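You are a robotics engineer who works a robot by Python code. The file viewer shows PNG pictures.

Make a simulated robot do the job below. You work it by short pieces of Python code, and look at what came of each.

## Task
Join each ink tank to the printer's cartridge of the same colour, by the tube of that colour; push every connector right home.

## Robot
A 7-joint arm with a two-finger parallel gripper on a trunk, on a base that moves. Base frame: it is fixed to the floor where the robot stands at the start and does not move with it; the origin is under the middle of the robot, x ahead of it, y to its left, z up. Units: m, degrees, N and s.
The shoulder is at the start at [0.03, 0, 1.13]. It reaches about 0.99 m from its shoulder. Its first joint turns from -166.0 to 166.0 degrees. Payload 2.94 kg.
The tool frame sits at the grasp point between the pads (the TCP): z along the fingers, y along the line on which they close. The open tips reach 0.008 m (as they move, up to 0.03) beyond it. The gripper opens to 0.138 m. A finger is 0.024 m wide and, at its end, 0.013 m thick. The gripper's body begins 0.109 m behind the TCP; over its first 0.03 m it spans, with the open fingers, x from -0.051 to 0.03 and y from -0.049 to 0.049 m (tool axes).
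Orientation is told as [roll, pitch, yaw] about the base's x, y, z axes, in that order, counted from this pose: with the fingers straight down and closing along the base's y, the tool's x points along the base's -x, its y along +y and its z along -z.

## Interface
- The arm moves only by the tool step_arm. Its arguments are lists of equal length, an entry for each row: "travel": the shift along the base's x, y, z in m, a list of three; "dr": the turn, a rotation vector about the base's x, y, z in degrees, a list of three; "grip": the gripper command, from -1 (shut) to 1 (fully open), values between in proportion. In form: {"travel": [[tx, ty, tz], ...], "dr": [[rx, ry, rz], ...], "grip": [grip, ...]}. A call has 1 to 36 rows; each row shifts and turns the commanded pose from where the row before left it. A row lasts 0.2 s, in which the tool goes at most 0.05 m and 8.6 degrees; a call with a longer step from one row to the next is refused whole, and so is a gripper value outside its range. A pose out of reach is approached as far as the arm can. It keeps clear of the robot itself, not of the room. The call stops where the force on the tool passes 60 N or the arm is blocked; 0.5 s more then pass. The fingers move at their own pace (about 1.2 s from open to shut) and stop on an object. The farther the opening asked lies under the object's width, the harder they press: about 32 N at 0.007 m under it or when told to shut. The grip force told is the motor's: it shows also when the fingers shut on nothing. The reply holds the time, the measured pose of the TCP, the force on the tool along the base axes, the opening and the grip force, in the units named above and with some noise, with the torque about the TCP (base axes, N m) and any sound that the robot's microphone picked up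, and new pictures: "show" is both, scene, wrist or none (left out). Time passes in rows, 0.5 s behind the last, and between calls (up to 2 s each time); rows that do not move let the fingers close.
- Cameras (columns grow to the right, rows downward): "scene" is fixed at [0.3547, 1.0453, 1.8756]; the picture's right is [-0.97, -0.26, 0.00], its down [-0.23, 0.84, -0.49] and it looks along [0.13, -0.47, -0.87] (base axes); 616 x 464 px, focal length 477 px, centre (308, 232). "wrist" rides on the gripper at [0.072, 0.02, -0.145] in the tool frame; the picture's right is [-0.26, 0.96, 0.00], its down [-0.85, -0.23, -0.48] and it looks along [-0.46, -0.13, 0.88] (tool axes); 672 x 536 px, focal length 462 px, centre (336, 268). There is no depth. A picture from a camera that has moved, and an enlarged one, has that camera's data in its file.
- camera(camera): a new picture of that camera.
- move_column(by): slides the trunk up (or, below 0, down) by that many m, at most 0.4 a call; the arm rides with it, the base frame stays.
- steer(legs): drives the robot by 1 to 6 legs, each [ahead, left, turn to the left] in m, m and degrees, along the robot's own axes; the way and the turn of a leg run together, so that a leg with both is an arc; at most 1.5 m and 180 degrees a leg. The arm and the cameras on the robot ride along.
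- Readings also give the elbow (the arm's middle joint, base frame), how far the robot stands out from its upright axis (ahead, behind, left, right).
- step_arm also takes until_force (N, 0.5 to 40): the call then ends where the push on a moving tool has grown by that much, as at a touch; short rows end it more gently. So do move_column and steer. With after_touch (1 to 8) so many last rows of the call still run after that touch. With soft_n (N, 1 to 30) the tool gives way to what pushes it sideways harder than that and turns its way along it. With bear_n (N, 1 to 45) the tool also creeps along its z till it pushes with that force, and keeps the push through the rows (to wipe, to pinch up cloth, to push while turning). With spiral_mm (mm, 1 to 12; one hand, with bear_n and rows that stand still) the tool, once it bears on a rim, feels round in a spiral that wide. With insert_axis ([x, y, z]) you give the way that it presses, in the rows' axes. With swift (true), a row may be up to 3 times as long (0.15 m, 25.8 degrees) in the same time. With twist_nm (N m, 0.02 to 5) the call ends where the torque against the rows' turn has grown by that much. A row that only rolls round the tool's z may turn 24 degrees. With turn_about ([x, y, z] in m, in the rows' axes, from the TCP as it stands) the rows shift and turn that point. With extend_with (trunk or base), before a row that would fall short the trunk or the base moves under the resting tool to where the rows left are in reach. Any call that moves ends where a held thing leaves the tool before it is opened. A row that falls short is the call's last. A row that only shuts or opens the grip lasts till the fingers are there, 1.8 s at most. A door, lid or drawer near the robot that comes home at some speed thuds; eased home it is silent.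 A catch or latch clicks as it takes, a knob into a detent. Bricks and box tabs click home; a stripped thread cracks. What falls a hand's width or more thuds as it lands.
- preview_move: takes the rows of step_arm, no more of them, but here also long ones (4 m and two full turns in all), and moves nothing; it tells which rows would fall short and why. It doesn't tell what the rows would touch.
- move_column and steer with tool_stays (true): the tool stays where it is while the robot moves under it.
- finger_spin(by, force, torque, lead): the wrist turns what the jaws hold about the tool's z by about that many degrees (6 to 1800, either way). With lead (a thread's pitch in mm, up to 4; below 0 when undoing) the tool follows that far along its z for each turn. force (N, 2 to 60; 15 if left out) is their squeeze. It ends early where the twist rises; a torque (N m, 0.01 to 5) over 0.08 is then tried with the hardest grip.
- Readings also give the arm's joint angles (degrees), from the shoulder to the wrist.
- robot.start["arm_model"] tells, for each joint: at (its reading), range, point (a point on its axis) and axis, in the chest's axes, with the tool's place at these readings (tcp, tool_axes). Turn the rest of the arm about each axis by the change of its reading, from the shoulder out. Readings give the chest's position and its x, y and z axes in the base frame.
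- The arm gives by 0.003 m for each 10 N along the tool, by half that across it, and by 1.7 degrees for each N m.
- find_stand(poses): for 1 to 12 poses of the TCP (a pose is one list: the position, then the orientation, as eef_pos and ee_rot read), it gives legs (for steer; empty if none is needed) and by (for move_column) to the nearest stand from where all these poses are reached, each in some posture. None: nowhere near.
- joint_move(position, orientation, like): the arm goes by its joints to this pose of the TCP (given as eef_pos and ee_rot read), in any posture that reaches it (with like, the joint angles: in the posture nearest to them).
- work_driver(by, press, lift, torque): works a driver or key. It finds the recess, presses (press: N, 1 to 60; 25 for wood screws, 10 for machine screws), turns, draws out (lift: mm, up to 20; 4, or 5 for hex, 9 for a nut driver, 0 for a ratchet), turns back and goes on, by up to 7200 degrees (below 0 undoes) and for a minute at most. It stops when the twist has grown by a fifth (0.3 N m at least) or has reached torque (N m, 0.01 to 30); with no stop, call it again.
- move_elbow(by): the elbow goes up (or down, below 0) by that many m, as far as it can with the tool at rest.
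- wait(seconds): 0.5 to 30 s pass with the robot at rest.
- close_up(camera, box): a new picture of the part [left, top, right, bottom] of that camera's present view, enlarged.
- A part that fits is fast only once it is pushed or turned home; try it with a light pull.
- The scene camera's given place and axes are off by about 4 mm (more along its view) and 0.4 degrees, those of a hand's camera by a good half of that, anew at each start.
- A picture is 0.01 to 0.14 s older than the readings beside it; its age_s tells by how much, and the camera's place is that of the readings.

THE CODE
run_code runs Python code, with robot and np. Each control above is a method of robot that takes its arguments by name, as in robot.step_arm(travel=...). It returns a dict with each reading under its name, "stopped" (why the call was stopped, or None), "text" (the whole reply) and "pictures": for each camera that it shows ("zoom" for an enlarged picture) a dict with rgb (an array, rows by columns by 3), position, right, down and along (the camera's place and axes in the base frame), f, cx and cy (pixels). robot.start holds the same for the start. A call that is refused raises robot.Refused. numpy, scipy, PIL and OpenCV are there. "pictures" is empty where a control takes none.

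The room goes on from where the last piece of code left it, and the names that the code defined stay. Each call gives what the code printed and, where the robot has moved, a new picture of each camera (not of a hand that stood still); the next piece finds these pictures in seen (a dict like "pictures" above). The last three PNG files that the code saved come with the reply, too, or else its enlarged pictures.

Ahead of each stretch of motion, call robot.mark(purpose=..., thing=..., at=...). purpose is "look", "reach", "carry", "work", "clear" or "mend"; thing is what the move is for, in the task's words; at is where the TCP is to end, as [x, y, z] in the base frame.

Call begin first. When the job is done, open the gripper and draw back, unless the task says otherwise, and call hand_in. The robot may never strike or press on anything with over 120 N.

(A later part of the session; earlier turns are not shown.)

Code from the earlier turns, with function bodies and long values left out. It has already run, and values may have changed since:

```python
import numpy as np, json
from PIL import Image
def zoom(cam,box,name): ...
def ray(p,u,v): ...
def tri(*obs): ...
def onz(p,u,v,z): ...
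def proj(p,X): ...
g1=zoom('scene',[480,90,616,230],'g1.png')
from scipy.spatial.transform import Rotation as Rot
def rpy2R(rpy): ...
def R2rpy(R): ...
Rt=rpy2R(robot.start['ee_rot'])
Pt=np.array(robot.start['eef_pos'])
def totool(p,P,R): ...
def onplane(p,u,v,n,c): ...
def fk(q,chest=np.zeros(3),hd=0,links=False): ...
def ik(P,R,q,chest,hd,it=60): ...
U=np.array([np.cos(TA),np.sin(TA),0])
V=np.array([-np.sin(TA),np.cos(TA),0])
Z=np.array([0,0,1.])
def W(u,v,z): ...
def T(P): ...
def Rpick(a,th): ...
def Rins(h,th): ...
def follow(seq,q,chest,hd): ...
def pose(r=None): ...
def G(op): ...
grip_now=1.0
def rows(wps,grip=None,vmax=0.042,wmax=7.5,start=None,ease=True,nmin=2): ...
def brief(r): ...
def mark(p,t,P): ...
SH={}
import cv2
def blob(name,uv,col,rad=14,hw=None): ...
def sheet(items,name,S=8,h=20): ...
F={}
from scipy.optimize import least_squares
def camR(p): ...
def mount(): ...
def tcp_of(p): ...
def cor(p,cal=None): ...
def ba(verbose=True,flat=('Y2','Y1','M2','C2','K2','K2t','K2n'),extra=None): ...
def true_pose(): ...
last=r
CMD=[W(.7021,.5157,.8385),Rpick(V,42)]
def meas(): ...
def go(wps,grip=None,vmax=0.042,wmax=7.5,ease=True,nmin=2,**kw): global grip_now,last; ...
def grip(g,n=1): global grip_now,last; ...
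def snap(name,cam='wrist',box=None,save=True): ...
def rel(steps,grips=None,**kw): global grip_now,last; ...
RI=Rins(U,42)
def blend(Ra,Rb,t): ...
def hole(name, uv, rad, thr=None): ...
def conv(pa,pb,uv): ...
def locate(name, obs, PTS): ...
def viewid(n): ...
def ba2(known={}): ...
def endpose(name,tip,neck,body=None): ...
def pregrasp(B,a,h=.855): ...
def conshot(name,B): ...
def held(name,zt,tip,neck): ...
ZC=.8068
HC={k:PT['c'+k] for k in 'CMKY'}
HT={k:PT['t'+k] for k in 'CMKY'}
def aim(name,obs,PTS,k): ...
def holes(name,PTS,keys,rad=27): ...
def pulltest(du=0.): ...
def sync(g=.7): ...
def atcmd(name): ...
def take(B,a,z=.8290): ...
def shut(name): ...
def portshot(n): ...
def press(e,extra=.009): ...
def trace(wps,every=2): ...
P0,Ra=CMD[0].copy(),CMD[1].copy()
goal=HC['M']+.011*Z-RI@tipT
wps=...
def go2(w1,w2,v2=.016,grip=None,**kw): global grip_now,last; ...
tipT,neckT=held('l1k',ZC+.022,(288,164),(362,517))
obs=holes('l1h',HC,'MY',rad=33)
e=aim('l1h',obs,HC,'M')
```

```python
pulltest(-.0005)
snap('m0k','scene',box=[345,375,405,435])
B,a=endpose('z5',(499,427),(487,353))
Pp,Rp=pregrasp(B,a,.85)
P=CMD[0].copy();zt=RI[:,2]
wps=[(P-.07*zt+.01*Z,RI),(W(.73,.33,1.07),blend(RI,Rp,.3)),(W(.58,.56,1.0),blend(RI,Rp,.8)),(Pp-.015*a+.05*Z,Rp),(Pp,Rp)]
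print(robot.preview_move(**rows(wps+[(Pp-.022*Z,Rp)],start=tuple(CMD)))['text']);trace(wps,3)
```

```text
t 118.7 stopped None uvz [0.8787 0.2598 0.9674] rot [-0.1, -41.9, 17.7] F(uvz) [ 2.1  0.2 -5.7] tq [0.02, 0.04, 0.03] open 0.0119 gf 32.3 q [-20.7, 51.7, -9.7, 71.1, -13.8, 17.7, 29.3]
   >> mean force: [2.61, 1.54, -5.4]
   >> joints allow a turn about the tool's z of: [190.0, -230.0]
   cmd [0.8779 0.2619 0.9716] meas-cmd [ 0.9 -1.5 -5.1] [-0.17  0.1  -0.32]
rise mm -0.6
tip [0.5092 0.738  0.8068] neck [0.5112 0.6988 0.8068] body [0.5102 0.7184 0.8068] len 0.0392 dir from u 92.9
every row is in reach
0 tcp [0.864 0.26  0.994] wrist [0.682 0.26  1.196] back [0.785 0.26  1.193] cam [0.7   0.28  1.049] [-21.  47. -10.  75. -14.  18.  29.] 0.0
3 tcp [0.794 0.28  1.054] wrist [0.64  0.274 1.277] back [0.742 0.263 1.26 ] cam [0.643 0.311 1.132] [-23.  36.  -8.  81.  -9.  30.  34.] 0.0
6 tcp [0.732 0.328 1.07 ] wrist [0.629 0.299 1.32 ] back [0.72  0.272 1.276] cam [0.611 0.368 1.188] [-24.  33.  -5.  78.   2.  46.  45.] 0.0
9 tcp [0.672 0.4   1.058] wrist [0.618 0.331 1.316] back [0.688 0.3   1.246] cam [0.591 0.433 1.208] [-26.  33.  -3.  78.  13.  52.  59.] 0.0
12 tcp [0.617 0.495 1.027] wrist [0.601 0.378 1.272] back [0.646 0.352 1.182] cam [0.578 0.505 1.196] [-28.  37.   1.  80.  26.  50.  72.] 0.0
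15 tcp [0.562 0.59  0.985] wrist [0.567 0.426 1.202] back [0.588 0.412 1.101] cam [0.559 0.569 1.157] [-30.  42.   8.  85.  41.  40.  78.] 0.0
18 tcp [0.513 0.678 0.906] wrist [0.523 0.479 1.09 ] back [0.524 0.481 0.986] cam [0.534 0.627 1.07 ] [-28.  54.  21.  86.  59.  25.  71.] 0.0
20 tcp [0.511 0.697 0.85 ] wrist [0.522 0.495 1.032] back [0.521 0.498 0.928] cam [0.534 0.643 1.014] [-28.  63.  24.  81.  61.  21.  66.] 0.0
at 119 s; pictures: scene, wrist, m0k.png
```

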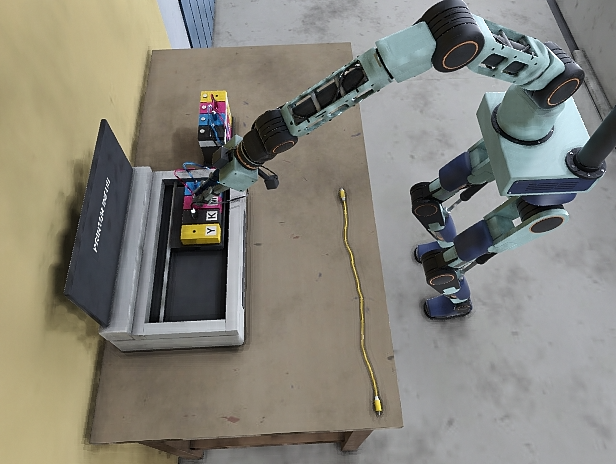

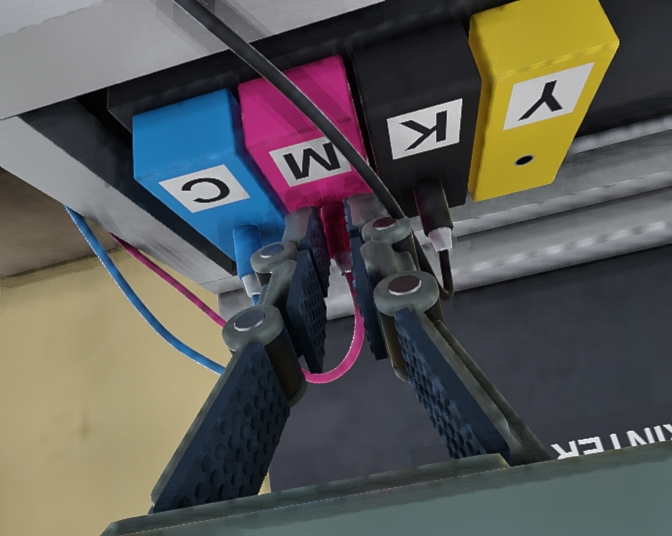

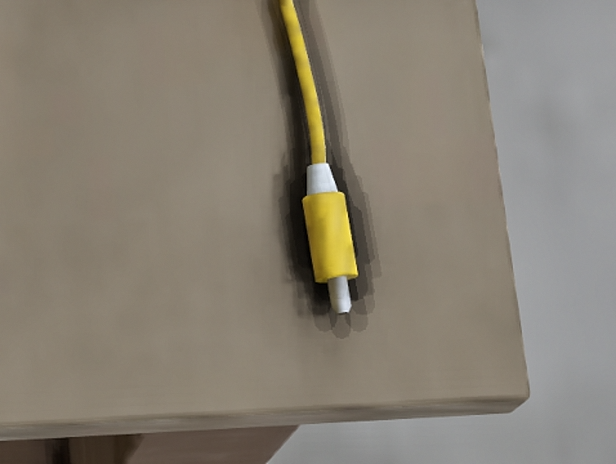

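```python
B,a=endpose('m0k',(343,312),(319,165));Pp,Rp=pregrasp(B,a,.85)
wps=wps[:3]+[(Pp-.015*a+.05*Z,Rp),(Pp,Rp)]
mark('clear','magenta tube',P-.07*zt)
grip(G(.020))
mark('reach','yellow tube',np.r_[Pp[:2],.829])
rw=rows(wps,start=tuple(CMD));n=len(rw['grip']);rw['grip']=[G(.020)]*6+[G(.0245)]*(n-6)
last=robot.step_arm(**rw);grip_now=G(.0245);CMD[0],CMD[1]=Pp.copy(),Rp;brief(last);print(T(meas()[0]-CMD[0])*1e3)
conshot('m1',B);snap('m1s','scene',box=[160,90,300,250]);
```

```text
tip [0.509  0.7378 0.8068] neck [0.511  0.6989 0.8068] body [0.51   0.7184 0.8068] len 0.039 dir from u 93.0
t 120.2 stopped None uvz [0.8792 0.2618 0.966 ] rot [0.0, -41.9, 17.7] F(uvz) [ 0.1 -0.3  0.5] tq [0.03, -0.01, -0.02] open 0.0196 gf 0.0 q [-20.6, 51.9, -9.6, 70.8, -13.7, 17.9, 29.2]
   >> mean force: [-0.05, -0.34, -0.17]
   >> joints allow a turn about the tool's z of: [190.0, -230.0]
t 124.8 stopped None uvz [0.5128 0.6965 0.8527] rot [-0.4, 47.9, -69.3] F(uvz) [-0.6  0.1 -0.1] tq [0.02, 0.01, 0.01] open 0.0248 gf 0.0 q [-27.3, 62.8, 24.6, 80.8, 58.8, 21.2, 68.4]
   >> joints allow a turn about the tool's z of: [110.0, -330.0]
[0.5133 0.6261 2.3021]
at 125 s; pictures: scene, wrist, m1k.png, m1s.png
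```

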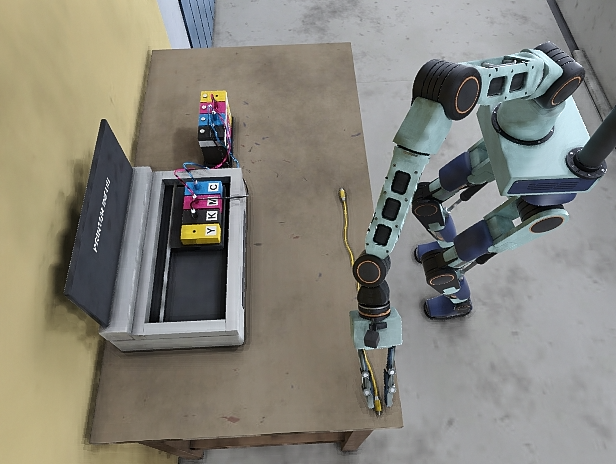

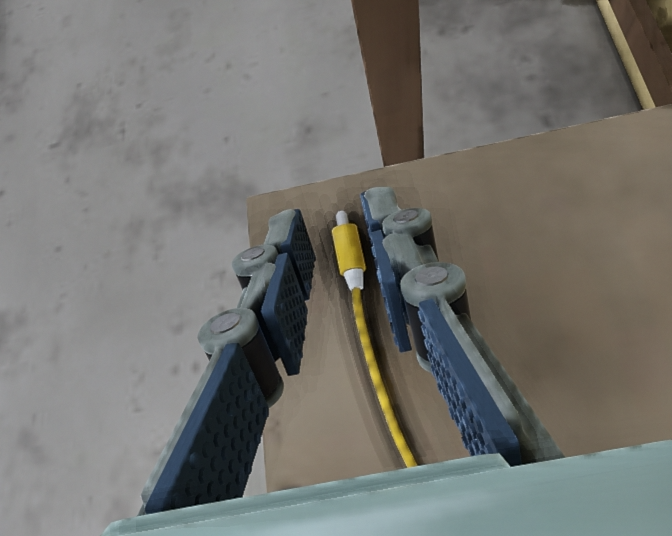

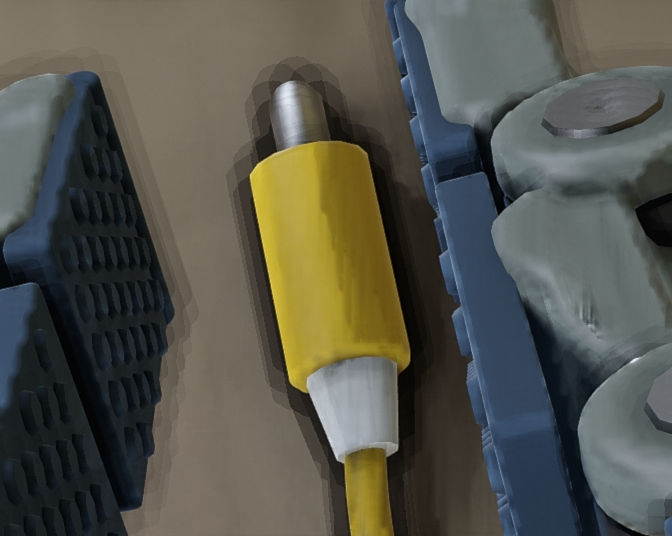

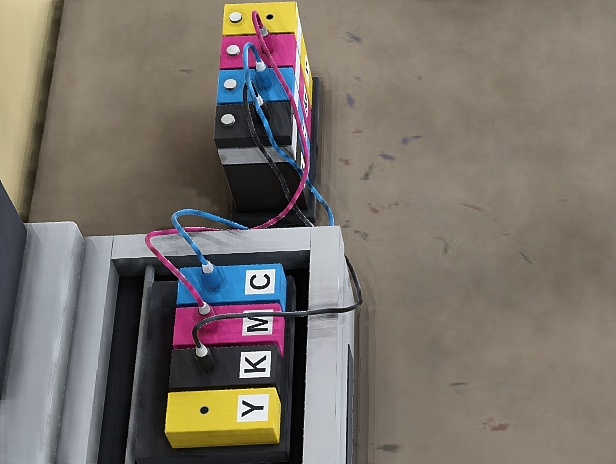

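```python
sync()
B,a=endpose(atcmd('m1k'),(294,83),(367,453))
take(B,a);shut('m2k')
```

```text
tip [0.5097 0.738  0.8068] neck [0.5116 0.6985 0.8068] body [0.5106 0.7183 0.8068] len 0.0396 dir from u 92.7
shift [  0.2209  -0.5485 -18.6114]
t 125.7 stopped None uvz [0.5118 0.6951 0.8314] rot [-0.2, 47.8, -69.4] F(uvz) [ 0.4 -0.4  0.7] tq [0.01, 0.01, -0.02] open 0.0208 gf 0.1 q [-26.5, 65.3, 25.8, 80.2, 59.3, 20.0, 65.8]
   >> joints allow a turn about the tool's z of: [110.0, -330.0]
   cmd [0.5117 0.6965 0.833 ] meas-cmd [-0.6 -0.6 -0.7] [-0.19  0.16  0.11]
t 127.2 stopped stopped in row 5: the force on the tool changed by as much as was asked; the commanded pose now lies on the row's line, as far along as the tool got uvz [0.5127 0.6961 0.8287] rot [-0.2, 47.8, -69.4] F(uvz) [ 0.4 -0.8  0.3] tq [-0.01, -0.02, 0.01] open 0.0208 gf 0.0 q [-26.6, 66.0, 25.9, 79.7, 59.3, 19.9, 65.6]
   >> joints allow a turn about the tool's z of: [110.0, -330.0]
   >> stopped in row 5: the force on the tool changed by as much as was asked; the commanded pose now lies on the row's line, as far along as the tool got
   cmd [0.5118 0.6972 0.8289] meas-cmd [0. 0. 0.] [0. 0. 0.]
t 127.9 stopped None uvz [0.5126 0.6961 0.8286] rot [-0.2, 47.8, -69.4] F(uvz) [-0.   0.3  0. ] tq [0.0, 0.04, 0.0] open 0.0117 gf 31.9 q [-26.6, 66.0, 25.9, 79.7, 59.3, 19.9, 65.6]
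   >> mean force: [0.16, -0.06, 0.18]
   >> joints allow a turn about the tool's z of: [110.0, -330.0]
at 128 s; pictures: scene, wrist, m2k.png
```

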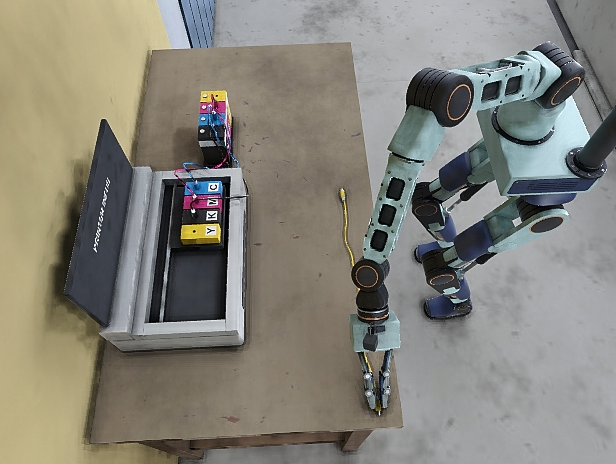

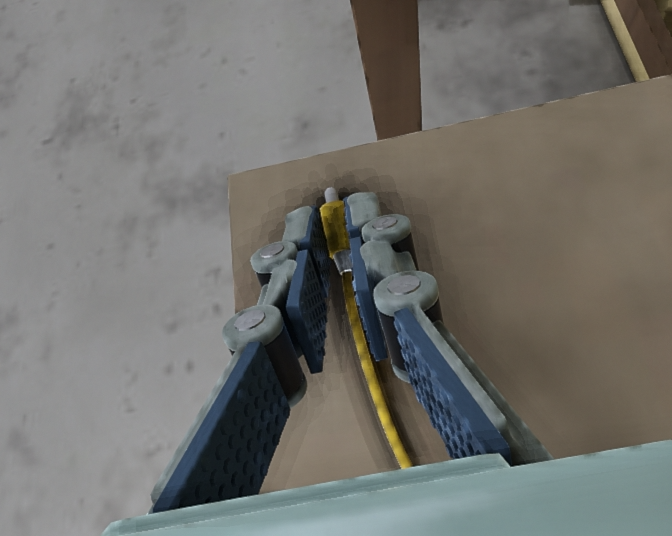

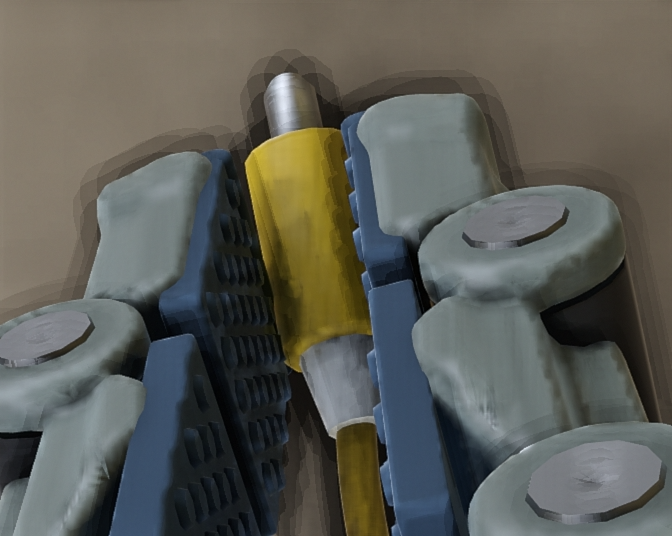

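```python
tipT,neckT=held('m2k',ZC+.022,(286,75),(357,427))
P0,Ra=CMD[0].copy(),CMD[1].copy()
goal=HC['Y']+.011*Z-RI@tipT
wps=[(P0+.07*Z+.025*U-.015*a,blend(Ra,RI,.08)),(W(.69,.50,.995),blend(Ra,RI,.6)),(goal-.04*U+.008*V+.025*Z,RI),(goal,RI)]
print(robot.preview_move(**rows(wps,start=tuple(CMD)))['text'])
mark('carry','yellow tube',HC['Y']-.009*Z-RI@tipT)
go(wps)
portshot('n1')
```

```text
tipT [0.0115 0.     0.0457] neckT [-0.015   0.0002  0.0162] 0.0395898121970246
every row is in reach
t 132.2 stopped None uvz [0.879  0.3404 0.9853] rot [0.0, -42.1, 18.0] F(uvz) [-0.1  0.4 -0.9] tq [0.02, 0.02, -0.01] open 0.0117 gf 32.6 q [-29.6, 55.6, -15.4, 61.4, -9.6, 25.4, 32.7]
   >> joints allow a turn about the tool's z of: [180.0, -230.0]
   cmd [0.8788 0.3413 0.9878] meas-cmd [ 0.5 -1.  -2.5] [ 0.01 -0.11 -0.07]
at 132 s; pictures: scene, wrist, n1k.png, n1s.png
```

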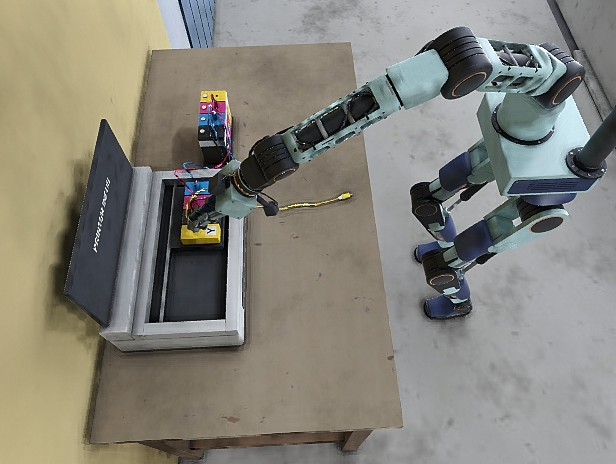

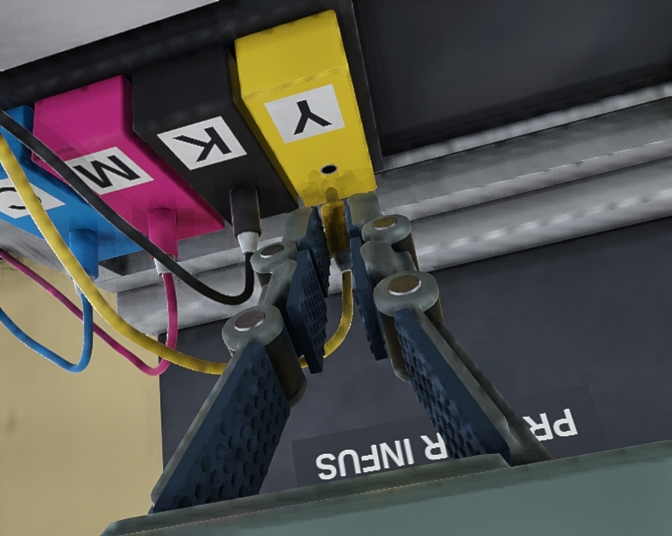

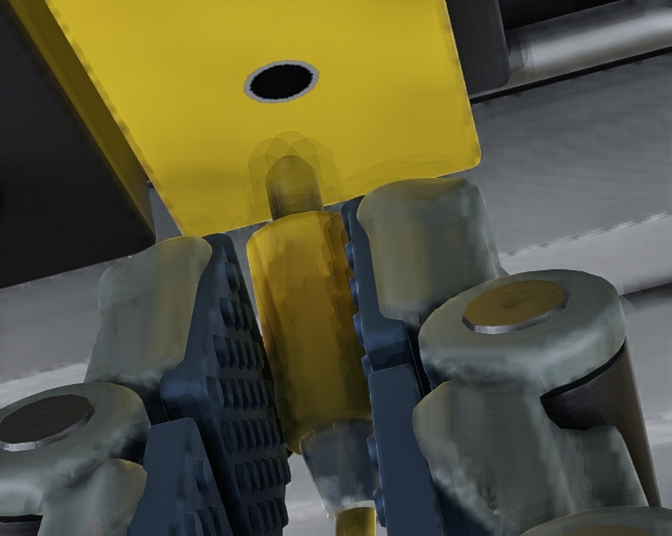

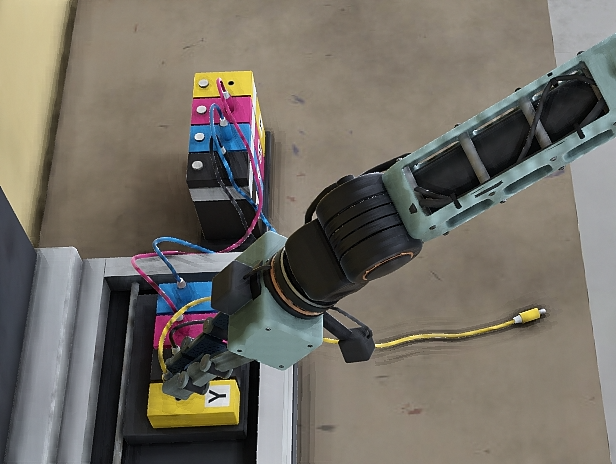

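```python
def corner(name,uv,w=4):
    g=SH[name]['rgb'].min(2).astype(np.float32);c=np.array([[uv]],np.float32)-.5
    c=cv2.cornerSubPix(g,c,(w,w),(-1,-1),(3,60,.001));return c[0,0].astype(float)+.5
def located(full,zoomname,obs,PTS):
    P,R,d=locate(zoomname,obs,PTS);q=cor(SH[full]);q['position']=q['position']+d;return q
ob={k:np.array(dict(F['c'+k])['b2h']) for k in 'CMKY'}
qb=located('b2','b2h',ob,HC)
LB={}
for i,uv in enumerate([(381,69),(445,54),(452,98),(390,113),(267,106),(335,87),(347,128),(283,146)]):
    LB[i]=onz(qb,*corner('b2',uv),HC['K'][2]);print(i,T(LB[i]))
tipT,neckT=held('n1k',ZC+.022,(288,159),(356,511))
p=cor(SH['n1']);obs={i:corner('n1',proj(p,X)) for i,X in LB.items()}
c,_=hole('n1k',(281,81),50);obs['Y']=conv(SH['n1k'],SH['n1'],c);LB['Y']=HC['Y']
print({k:(v-proj(p,LB[k])).round(1) for k,v in obs.items()})
e=aim('n1',obs,LB,'Y')
```

```text
shift [-1.5581  0.668   0.0308] res [-0.  -0.5 -0.2 -0.  -0.   0.1  0.3  0.4]
0 [0.849  0.3293 0.9351]
1 [0.8506 0.3493 0.9351]
2 [0.8749 0.3533 0.9351]
3 [0.8723 0.3303 0.9351]
4 [0.8508 0.2891 0.9351]
5 [0.8507 0.3133 0.9351]
6 [0.875  0.3134 0.9351]
7 [0.8746 0.2877 0.9351]
tipT [0.0114 0.0002 0.0456] neckT [-0.015   0.0001  0.0162] 0.03950232701048847
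{0: array([1.3, 3.2]), 1: array([-0., -0.]), 2: array([ 0. , -0.3]), 3: array([-0., -0.]), 4: array([-0.1, -0.2]), 5: array([-0.1, -0.4]), 6: array([-0.1, -0.3]), 7: array([ 3.9, -0.2]), 'Y': array([-0.2, -0.2])}
shift [-1.3421  0.1772  0.9328] res [ -4.9 -18.   -0.4   4.4  -2.    3.6   1.7   0.8  10.6   2.5   6.6   5.3
   4.8   1.6 -18.4   0.5   0.3   0.5]
hole-tip mm [ 0.518   0.8353 -9.481 ] tcp [0.8783 0.3403 0.9861] cmd [0.8788 0.3413 0.9878] axis [ 0.0019  0.0024 -1.    ]
at 132 s; pictures: none, as the robot has not moved
```

```python
for k in (0,7):obs.pop(k)
e=aim('n1',obs,LB,'Y')
assert np.linalg.norm(e[:2])<.003
mark('work','yellow tube',HC['Y']-.009*Z-RI@tipT)
press(e)
snap('n2k',box=[282,140,392,228]);
```

```text
shift [0.0242 0.0022 0.0767] res [-0.4 -1.5 -0.5  0.8 -0.3 -1.3  0.1 -0.1  0.1  1.5  0.6  0.5  0.7  0.2]
hole-tip mm [-0.8483  1.0102 -8.6249] tcp [0.8796 0.3402 0.9853] cmd [0.8788 0.3413 0.9878] axis [ 0.0019  0.0024 -1.    ]
t 135.4 stopped None uvz [0.878  0.3416 0.9671] rot [0.0, -42.7, 17.7] F(uvz) [ 0.3 -0.3  8.3] tq [0.03, -0.16, -0.01] open 0.0117 gf 32.0 q [-30.5, 56.9, -16.6, 62.8, -9.8, 22.5, 34.2]
   >> joints allow a turn about the tool's z of: [180.0, -240.0]
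   >> heard: snap
   cmd [0.878  0.3423 0.9611] meas-cmd [-0.1 -0.2  6.3] [ 0.22 -0.65 -0.26]
at 135 s; pictures: scene, wrist, n2k.png
```

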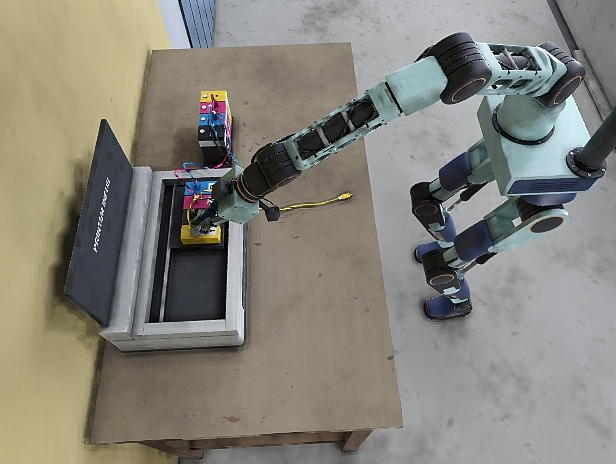

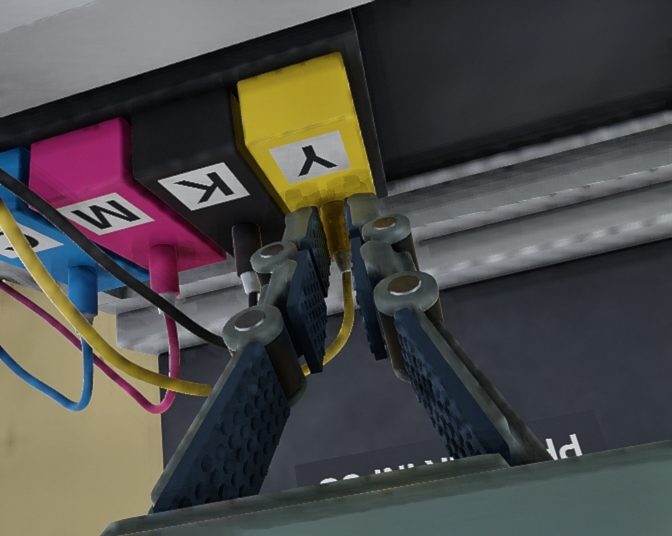

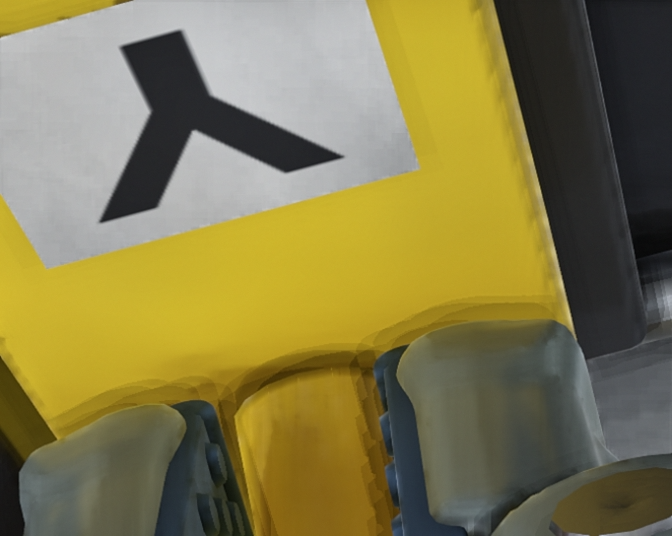

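```python
pulltest(0)
snap('o0k','scene',box=[315,170,375,230]);
```

```text
t 137.1 stopped None uvz [0.8778 0.3417 0.9674] rot [0.0, -41.7, 17.8] F(uvz) [ 2.8  0.7 -5.1] tq [0.04, 0.03, 0.01] open 0.0117 gf 31.8 q [-30.0, 56.7, -15.8, 62.2, -9.6, 23.9, 33.4]
   >> mean force: [2.51, 1.73, -4.43]
   >> joints allow a turn about the tool's z of: [180.0, -230.0]
   cmd [0.878  0.3423 0.9719] meas-cmd [ 0.9 -0.6 -3.8] [-0.1   0.25 -0.14]
rise mm 0.7
at 137 s; pictures: scene, wrist, o0k.png
```

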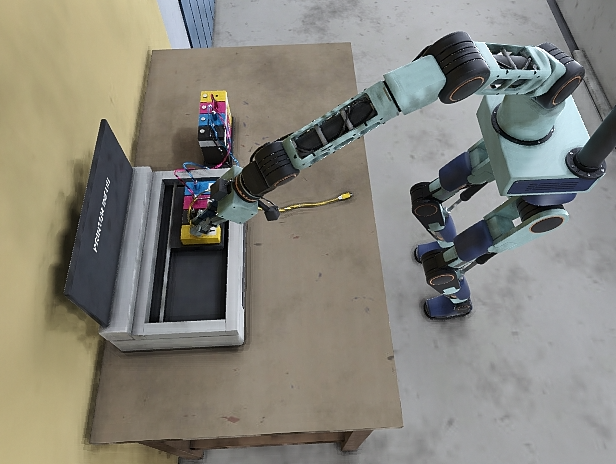

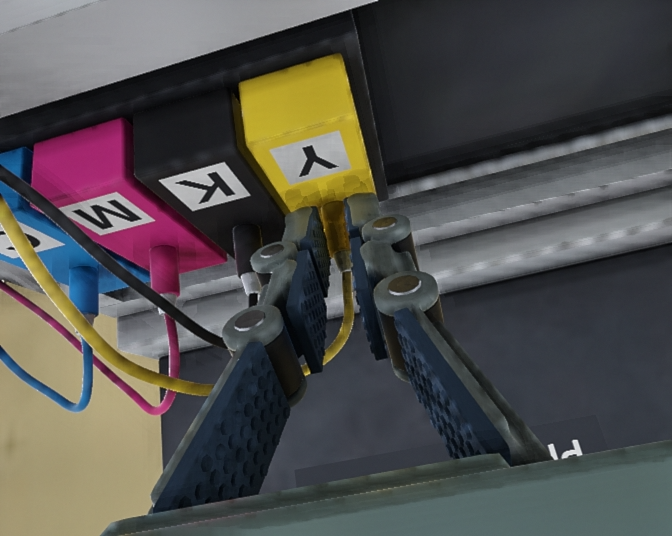

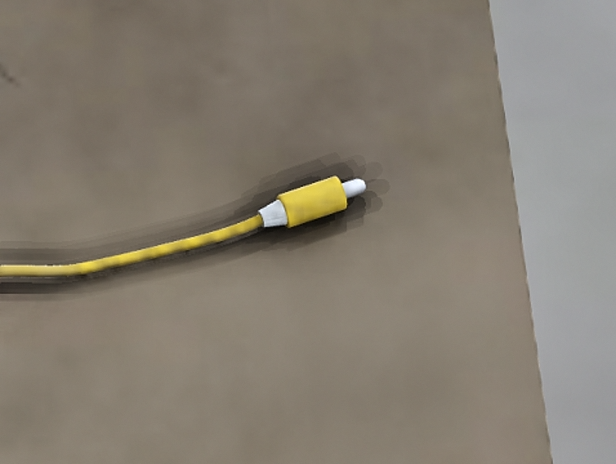

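```python
B,a=endpose('o0k',(365,184),(261,218))
Pp,Rp=pregrasp(B,a,.85)
P=CMD[0].copy();zt=RI[:,2]
wps=[(P-.07*zt+.01*Z,RI),(W(.68,.29,1.04),blend(RI,Rp,.45)),(Pp+.06*Z,Rp),(Pp,Rp)]
print(robot.preview_move(**rows(wps+[(Pp-.022*Z,Rp)],start=tuple(CMD)))['text']);trace(wps,2)
```

```text
tip [0.514  0.1722 0.8068] neck [0.5514 0.1845 0.8068] body [0.5327 0.1784 0.8068] len 0.0393 dir from u -161.9
every row is in reach
0 tcp [0.865 0.343 0.995] wrist [0.683 0.343 1.197] back [0.787 0.343 1.194] cam [0.701 0.363 1.05 ] [-31.  52. -16.  66. -10.  24.  34.] 0.0
2 tcp [0.815 0.34  1.035] wrist [0.649 0.341 1.251] back [0.753 0.342 1.24 ] cam [0.656 0.359 1.102] [-32.  43. -15.  74. -10.  30.  31.] 0.0
4 tcp [0.759 0.325 1.038] wrist [0.651 0.33  1.288] back [0.748 0.334 1.252] cam [0.62  0.342 1.142] [-27.  40.  -8.  72.  -6.  47.  22.] 0.0
6 tcp [0.704 0.303 1.04 ] wrist [0.66  0.314 1.308] back [0.745 0.32  1.249] cam [0.594 0.319 1.173] [-23.  39.  -4.  70.  -3.  63.  15.] 0.0
8 tcp [0.658 0.276 1.036] wrist [0.68  0.297 1.307] back [0.748 0.304 1.228] cam [0.584 0.294 1.192] [-20.  42.  -3.  65.  -1.  79.   9.] 0.0
10 tcp [0.61  0.237 1.009] wrist [0.696 0.271 1.265] back [0.742 0.276 1.172] cam [0.575 0.259 1.178] [-17.  45.  -2.  67.  -1.  88.   3.] 0.0
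12 tcp [0.57  0.201 0.964] wrist [0.714 0.249 1.189] back [0.736 0.252 1.088] cam [0.576 0.229 1.135] [-15.  52.  -2.  66.  -2.  95.  -2.] 0.0
14 tcp [0.553 0.185 0.909] wrist [0.746 0.248 1.091] back [0.742 0.247 0.987] cam [0.599 0.221 1.073] [-14.  66.  -2.  55.  -3. 106.  -6.] 0.0
16 tcp [0.553 0.185 0.85 ] wrist [0.746 0.248 1.032] back [0.742 0.247 0.928] cam [0.599 0.221 1.014] [-14.  73.  -2.  53.  -2. 102.  -5.] 0.0
at 137 s; pictures: scene, wrist
```

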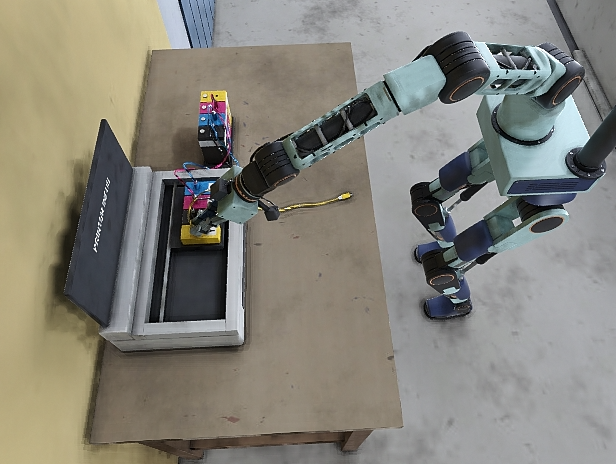

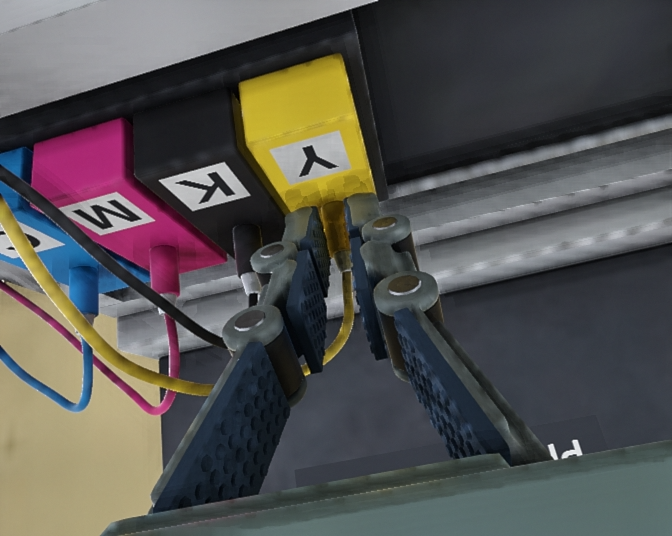

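```python
g1p=dict(g1);g1p['cam']='scene'
A=totool(cor(g1p),Pt,Rt);Bq=totool(cor(SH['b1s']),SH['b1s']['P'],SH['b1s']['R']);Cq=totool(cor(SH['l1s']),SH['l1s']['P'],SH['l1s']['R'])
X,er=tri((A,303,95),(Bq,250,130),(Cq,241,211));print(X,er)
print('box centre at grasp',T(Pp-.021*Z+Rp@X))
```

```text
[-0.039  -0.0025 -0.1375] [0.00031586007522970566, 0.00166031555638544, 0.0018101066196056382]
box centre at grasp [0.6761 0.2227 0.8921]
at 137 s; pictures: none, as the robot has not moved
```

```python
mark('clear','yellow tube',P-.07*zt)
grip(G(.0235))
mark('reach','yellow tube',np.r_[Pp[:2],.829])
go(wps)
conshot('o1',B);snap('o1s','scene',box=[160,90,380,260]);
```

```text
t 138.6 stopped None uvz [0.8778 0.3416 0.9673] rot [0.0, -41.7, 17.8] F(uvz) [-0.5  0.1  0.2] tq [-0.01, 0.04, 0.01] open 0.0236 gf 0.2 q [-30.0, 56.9, -15.8, 61.9, -9.5, 24.0, 33.4]
   >> mean force: [-0.3, 0.05, 0.03]
   >> joints allow a turn about the tool's z of: [180.0, -230.0]
t 142.4 stopped None uvz [0.5523 0.1839 0.8485] rot [-0.4, 48.5, 35.7] F(uvz) [0.8 0.5 0. ] tq [0.0, 0.03, -0.01] open 0.0236 gf 0.1 q [-13.3, 73.4, -1.5, 51.6, -2.9, 103.2, -5.0]
   >> joints allow a turn about the tool's z of: [200.0, -190.0]
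   cmd [0.5534 0.1852 0.85  ] meas-cmd [-0.  -2.4 -1.2] [-0.45  0.25 -0.1 ]
at 142 s; pictures: scene, wrist, o1k.png, o1s.png
```

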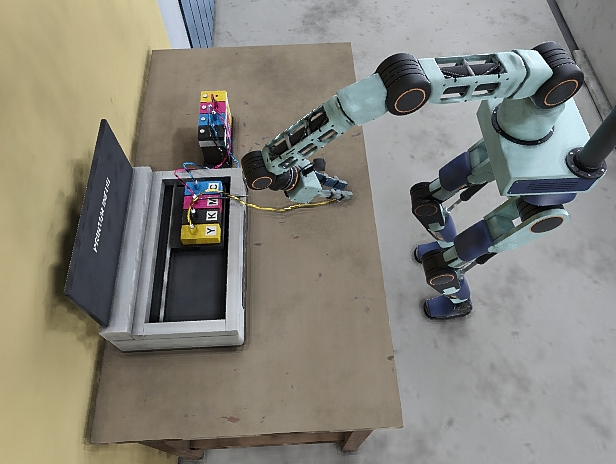

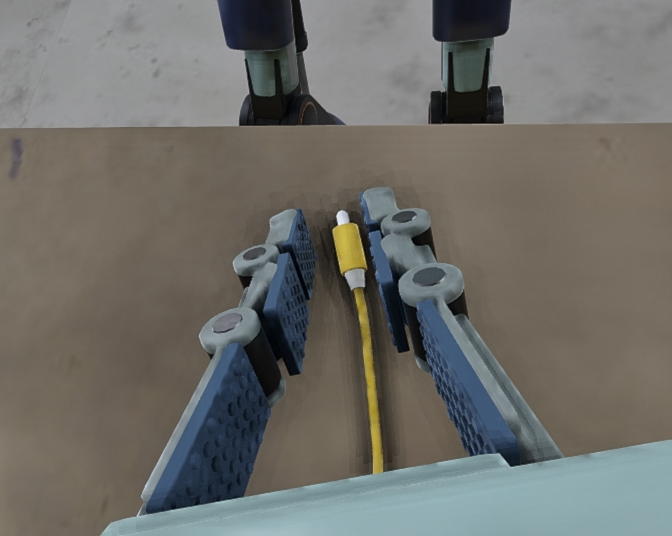

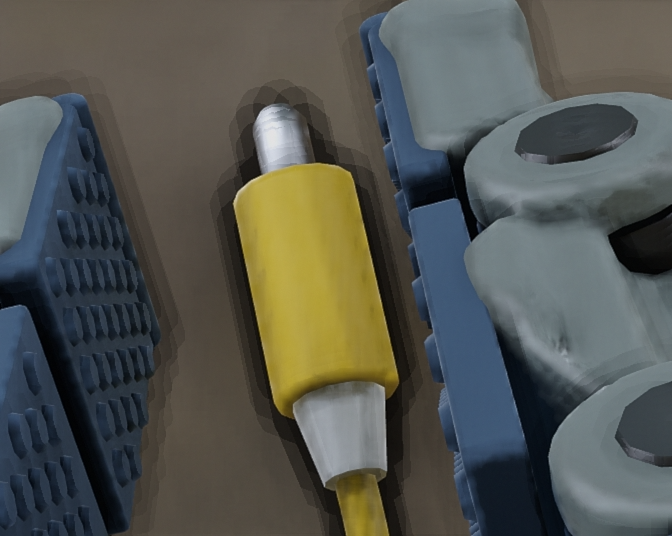

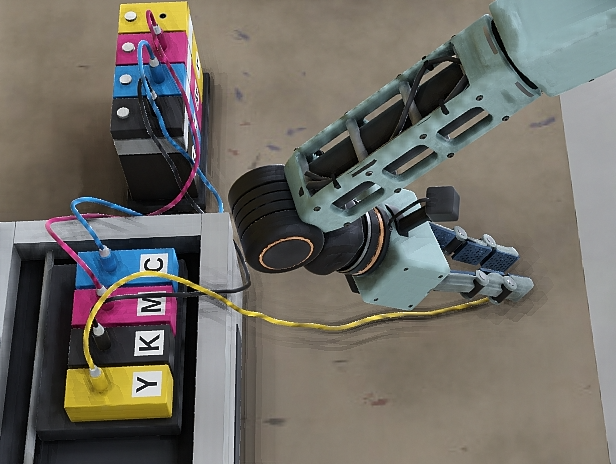

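```python
sync()
B,a=endpose(atcmd('o1k'),(275,106),(356,480))
take(B,a);shut('o2k')
# extra marks on the tank for the last port, from two earlier views
qf=located('f1','f1h',{k:hole('f1h',c,34)[0] for k,c in {'Y':(71.8,345.8),'M':(315.5,280.7),'C':(571.4,212.4)}.items()},HT)
qj=located('j1','j1h',{'Y':np.array([157.7,274.1]),'M':np.array([530.4,174.5])},HT)
Image.fromarray(np.vstack([cv2.resize(SH['f1']['rgb'][:260,60:480],None,fx=2,fy=2),cv2.resize(SH['j1']['rgb'][:260,140:560],None,fx=2,fy=2)])).save('two.png')
```

```text
tip [0.5148 0.1717 0.8068] neck [0.5525 0.1845 0.8068] body [0.5337 0.1781 0.8068] len 0.0398 dir from u -161.2
shift [  0.915    1.6515 -16.1802]
t 143.4 stopped None uvz [0.5544 0.1858 0.8335] rot [-0.6, 48.0, 36.5] F(uvz) [-0.2  0.4  0.3] tq [0.02, 0.0, 0.0] open 0.0211 gf 0.0 q [-13.8, 75.3, -1.5, 50.1, -3.4, 102.4, -5.2]
   >> joints allow a turn about the tool's z of: [200.0, -190.0]
   cmd [0.5543 0.1851 0.833 ] meas-cmd [1.1 0.3 0.4] [-0.28 -0.21  0.11]
t 144.9 stopped stopped in row 5: the force on the tool changed by as much as was asked; the commanded pose now lies on the row's line, as far along as the tool got uvz [0.5538 0.1854 0.8277] rot [-0.5, 48.0, 36.5] F(uvz) [ 1.1 -0.4  1.5] tq [0.03, 0.01, 0.02] open 0.0211 gf 0.1 q [-13.8, 75.8, -1.5, 49.8, -3.4, 102.2, -5.2]
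   >> joints allow a turn about the tool's z of: [200.0, -190.0]
   >> stopped in row 5: the force on the tool changed by as much as was asked; the commanded pose now lies on the row's line, as far along as the tool got
   cmd [0.5542 0.185  0.8282] meas-cmd [0. 0. 0.] [0. 0. 0.]
t 145.7 stopped None uvz [0.5537 0.1855 0.8276] rot [-0.5, 48.0, 36.5] F(uvz) [-0.5  0.2  0.1] tq [0.0, 0.06, 0.02] open 0.0119 gf 31.6 q [-13.8, 75.8, -1.5, 49.8, -3.4, 102.2, -5.2]
   >> mean force: [0.12, 0.14, 0.13]
   >> joints allow a turn about the tool's z of: [200.0, -190.0]
shift [-1.0629  0.1986  0.9127] res [ 0.2  0.6 -0.1  0.1 -0.  -0.6]
shift [0.0522 0.9682 0.6563] res [-0.   0.1  0.  -0.1]
at 146 s; pictures: scene, wrist, o2k.png, two.png
```

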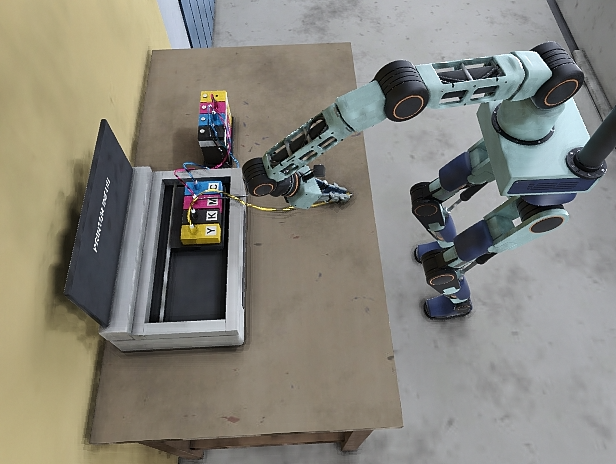

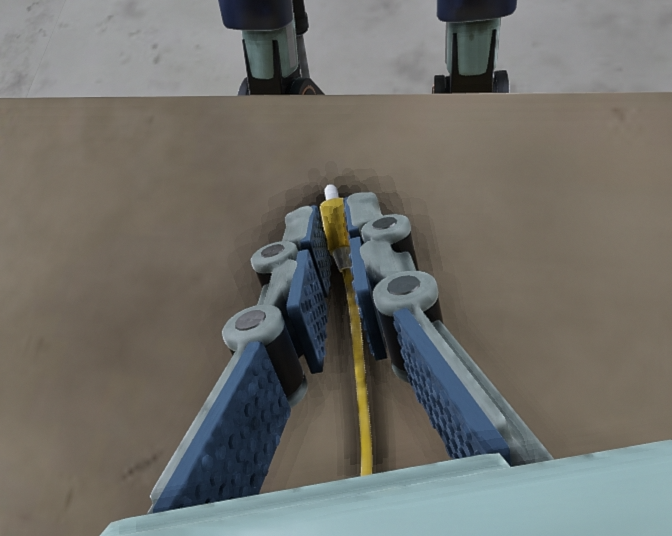

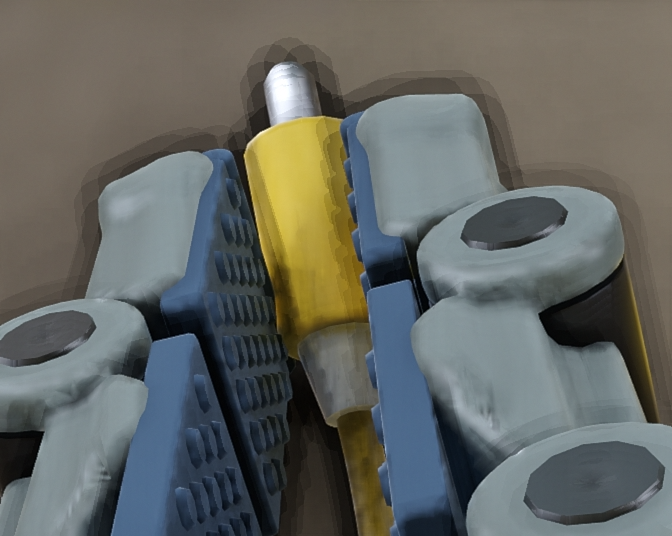

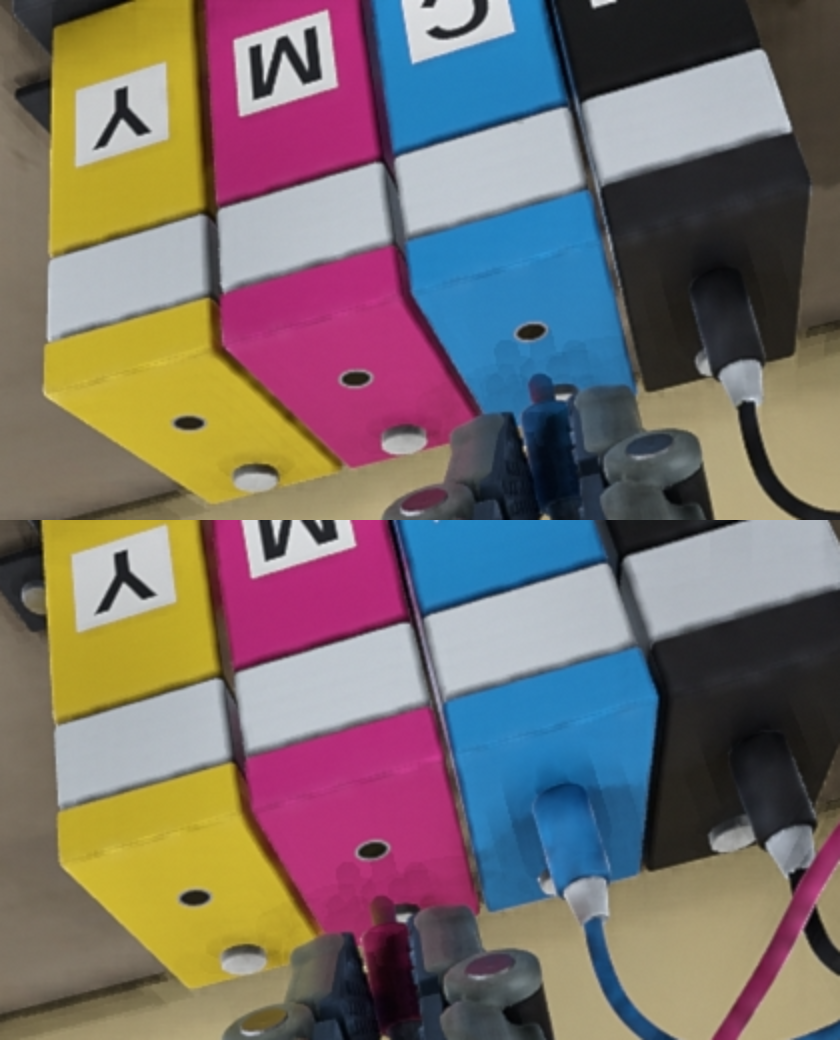

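```python
tipT,neckT=held('o2k',ZC+.022,(285,65),(358,416))
sync(.5);P0,Ra=CMD[0].copy(),CMD[1].copy()
goal=HT['Y']+.011*Z-RI@tipT
w1=[(P0+.075*Z+.015*U,blend(Ra,RI,.12)),(W(.68,.06,1.01),blend(Ra,RI,.7)),(goal-.055*U+.018*V+.03*Z,RI)]
w2=[(goal-.025*U+.002*V+.016*Z,RI),(goal,RI)]
print(robot.preview_move(**rows(w1+w2,start=tuple(CMD)))['text'])
rw=rows(w1+w2,start=tuple(CMD));P,R=P0.copy(),Ra.copy();ds=[]
for t,d in zip(rw['travel'],rw['dr']):
    P=P+t;R=Rot.from_rotvec(d,degrees=True).as_matrix()@R;ds.append(np.linalg.norm(P+R@neckT-(HC['Y']+.03*Z)))
print(np.round(ds,3));assert max(ds)<.445
mark('carry','yellow tube',HT['Y']-.009*Z-RI@tipT)
go2(w1,w2)
portshot('p1')
```

```text
tipT [0.0123 0.0001 0.0465] neckT [-0.0143  0.0005  0.017 ] 0.03969241809542048
every row is in reach
[0.401 0.38  0.365 0.353 0.345 0.34  0.338 0.34  0.344 0.351 0.366 0.388
 0.41  0.427 0.435 0.434]
t 150.2 stopped None uvz [ 0.8496 -0.091   0.977 ] rot [-0.2, -42.1, 18.3] F(uvz) [-0.5 -0.   0.1] tq [-0.04, -0.02, -0.01] open 0.0119 gf 32.3 q [26.1, 48.4, 12.3, 76.4, 16.1, 16.8, -35.1]
   >> joints allow a turn about the tool's z of: [240.0, -190.0]
   meas-cmd [ 0.8  1.  -0.2]
at 150 s; pictures: scene, wrist, p1k.png, p1s.png
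```

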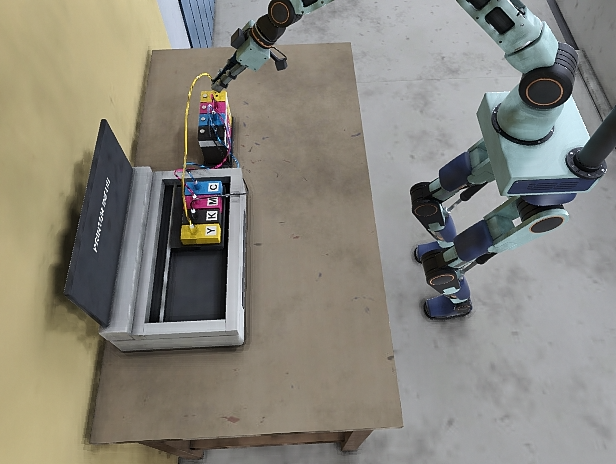

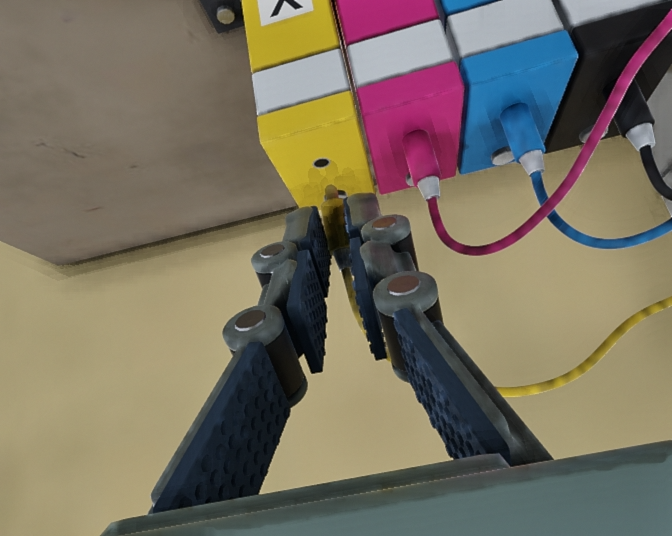

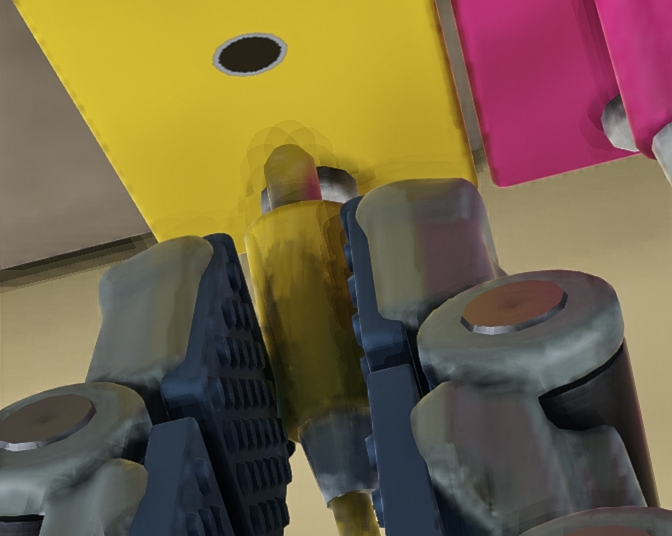

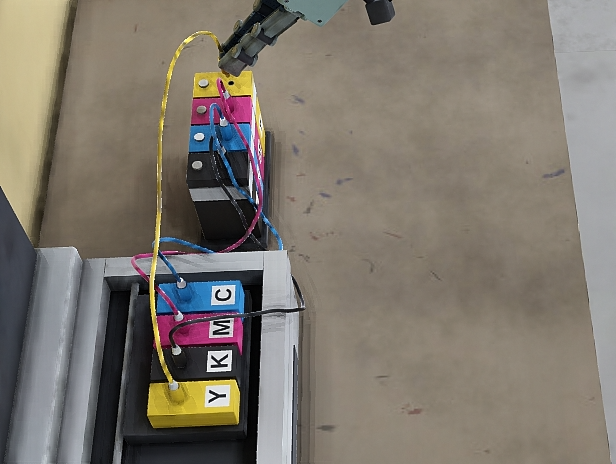

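```python
tipT,neckT=held('p1k',ZC+.022,(286,147),(352,500))
Xs=[tri((qf,*corner('f1',a_)),(qj,*corner('j1',b_)))[0] for a_,b_ in [((98,83),(179,56)),((144.5,70.5),(229,42)),((180,58),(266,29))]]
print([T(x) for x in Xs]);uf=np.mean([T(x)[0] for x in Xs])
def ortho(q,img,u,v0=-.114,v1=.012,z0=.872,z1=.918,res=.0002):
    vv,zz=np.meshgrid(np.arange(v0,v1,res),np.arange(z0,z1,res));X=u*U+vv[...,None]*V+zz[...,None]*Z
    d=X-q['position'];dep=d@q['along']
    mx=q['cx']+q['f']*(d@q['right'])/dep-.5;my=q['cy']+q['f']*(d@q['down'])/dep-.5
    g=cv2.GaussianBlur(img.min(2).astype(np.float32),(0,0),.8)
    from scipy.ndimage import map_coordinates
    return map_coordinates(g,[my,mx],order=1,mode='nearest'),(my>2)&(mx>2)&(mx<669)
ref,m1=ortho(qj,SH['j1']['rgb'],uf);q0=cor(SH['p1']);_,m2=ortho(q0,SH['p1']['rgb'],uf)
m=cv2.erode((m1&m2).astype(np.uint8),np.ones((21,21)))>0
c,_=hole('p1k',(250,55),50);hy=conv(SH['p1k'],SH['p1'],c)
def res(x):
    q=dict(q0);q['position']=q0['position']+x[:3]*1e-3
    im,_=ortho(q,SH['p1']['rgb'],uf);r=(x[3]*im+x[4]-ref)[m][::7]
    return np.r_[r/10/np.sqrt(len(r))*10,(proj(q,HT['Y'])-hy)/.15]
s=least_squares(res,[0.1,0.1,0.1,1,0.1],diff_step=None,x_scale=[1,1,1,.1,10]);d=s.x[:3]*1e-3
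print('shift',T(d)*1e3,s.x[3:],s.fun[-2:],np.linalg.norm(s.fun[:-2]))
P,R=tcp_of(SH['p1']);e=HT['Y']-(P+d+R@tipT);print('hole-tip',T(e)*1e3)
e2=aim('p1',{'Y':hy},HT,'Y')
```

```text
tipT [0.0124 0.0003 0.0467] neckT [-0.0142 -0.0001  0.0171] 0.03974634440474091
[array([ 0.8475, -0.1038,  0.8627]), array([ 0.8472, -0.0796,  0.8629]), array([ 0.8475, -0.0618,  0.8626])]
shift [0.1356 0.6485 0.2655] [0.993  0.4793] [-1.0272  1.6014] 9.770462317144231
hole-tip [ -1.5303  -1.8478 -10.8734]
shift [0.256  0.5462 0.2852] res [0. 0.]
hole-tip mm [ -1.6508  -1.7454 -10.893 ] tcp [ 0.8512 -0.0898  0.9772] cmd [ 0.8495 -0.0916  0.9771] axis [-0.0012  0.0028 -1.    ]
at 150 s; pictures: none, as the robot has not moved
```

```python
mark('work','yellow tube',HT['Y']-.009*Z-RI@tipT)
press(e,extra=.010)
snap('p2k',box=[282,140,392,228]);
```

```text
t 153.3 stopped None uvz [ 0.8485 -0.0933  0.9552] rot [-0.6, -42.8, 18.3] F(uvz) [-2.1  0.8 10.7] tq [0.07, -0.23, 0.04] open 0.0119 gf 31.8 q [27.9, 50.6, 14.6, 77.5, 16.1, 13.2, -37.1]
   >> joints allow a turn about the tool's z of: [240.0, -200.0]
   >> heard: snap
   cmd [ 0.8479 -0.0935  0.9472] meas-cmd [0.3 0.4 8.1] [-0.17 -0.87 -0.06]
at 153 s; pictures: scene, wrist, p2k.png
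```

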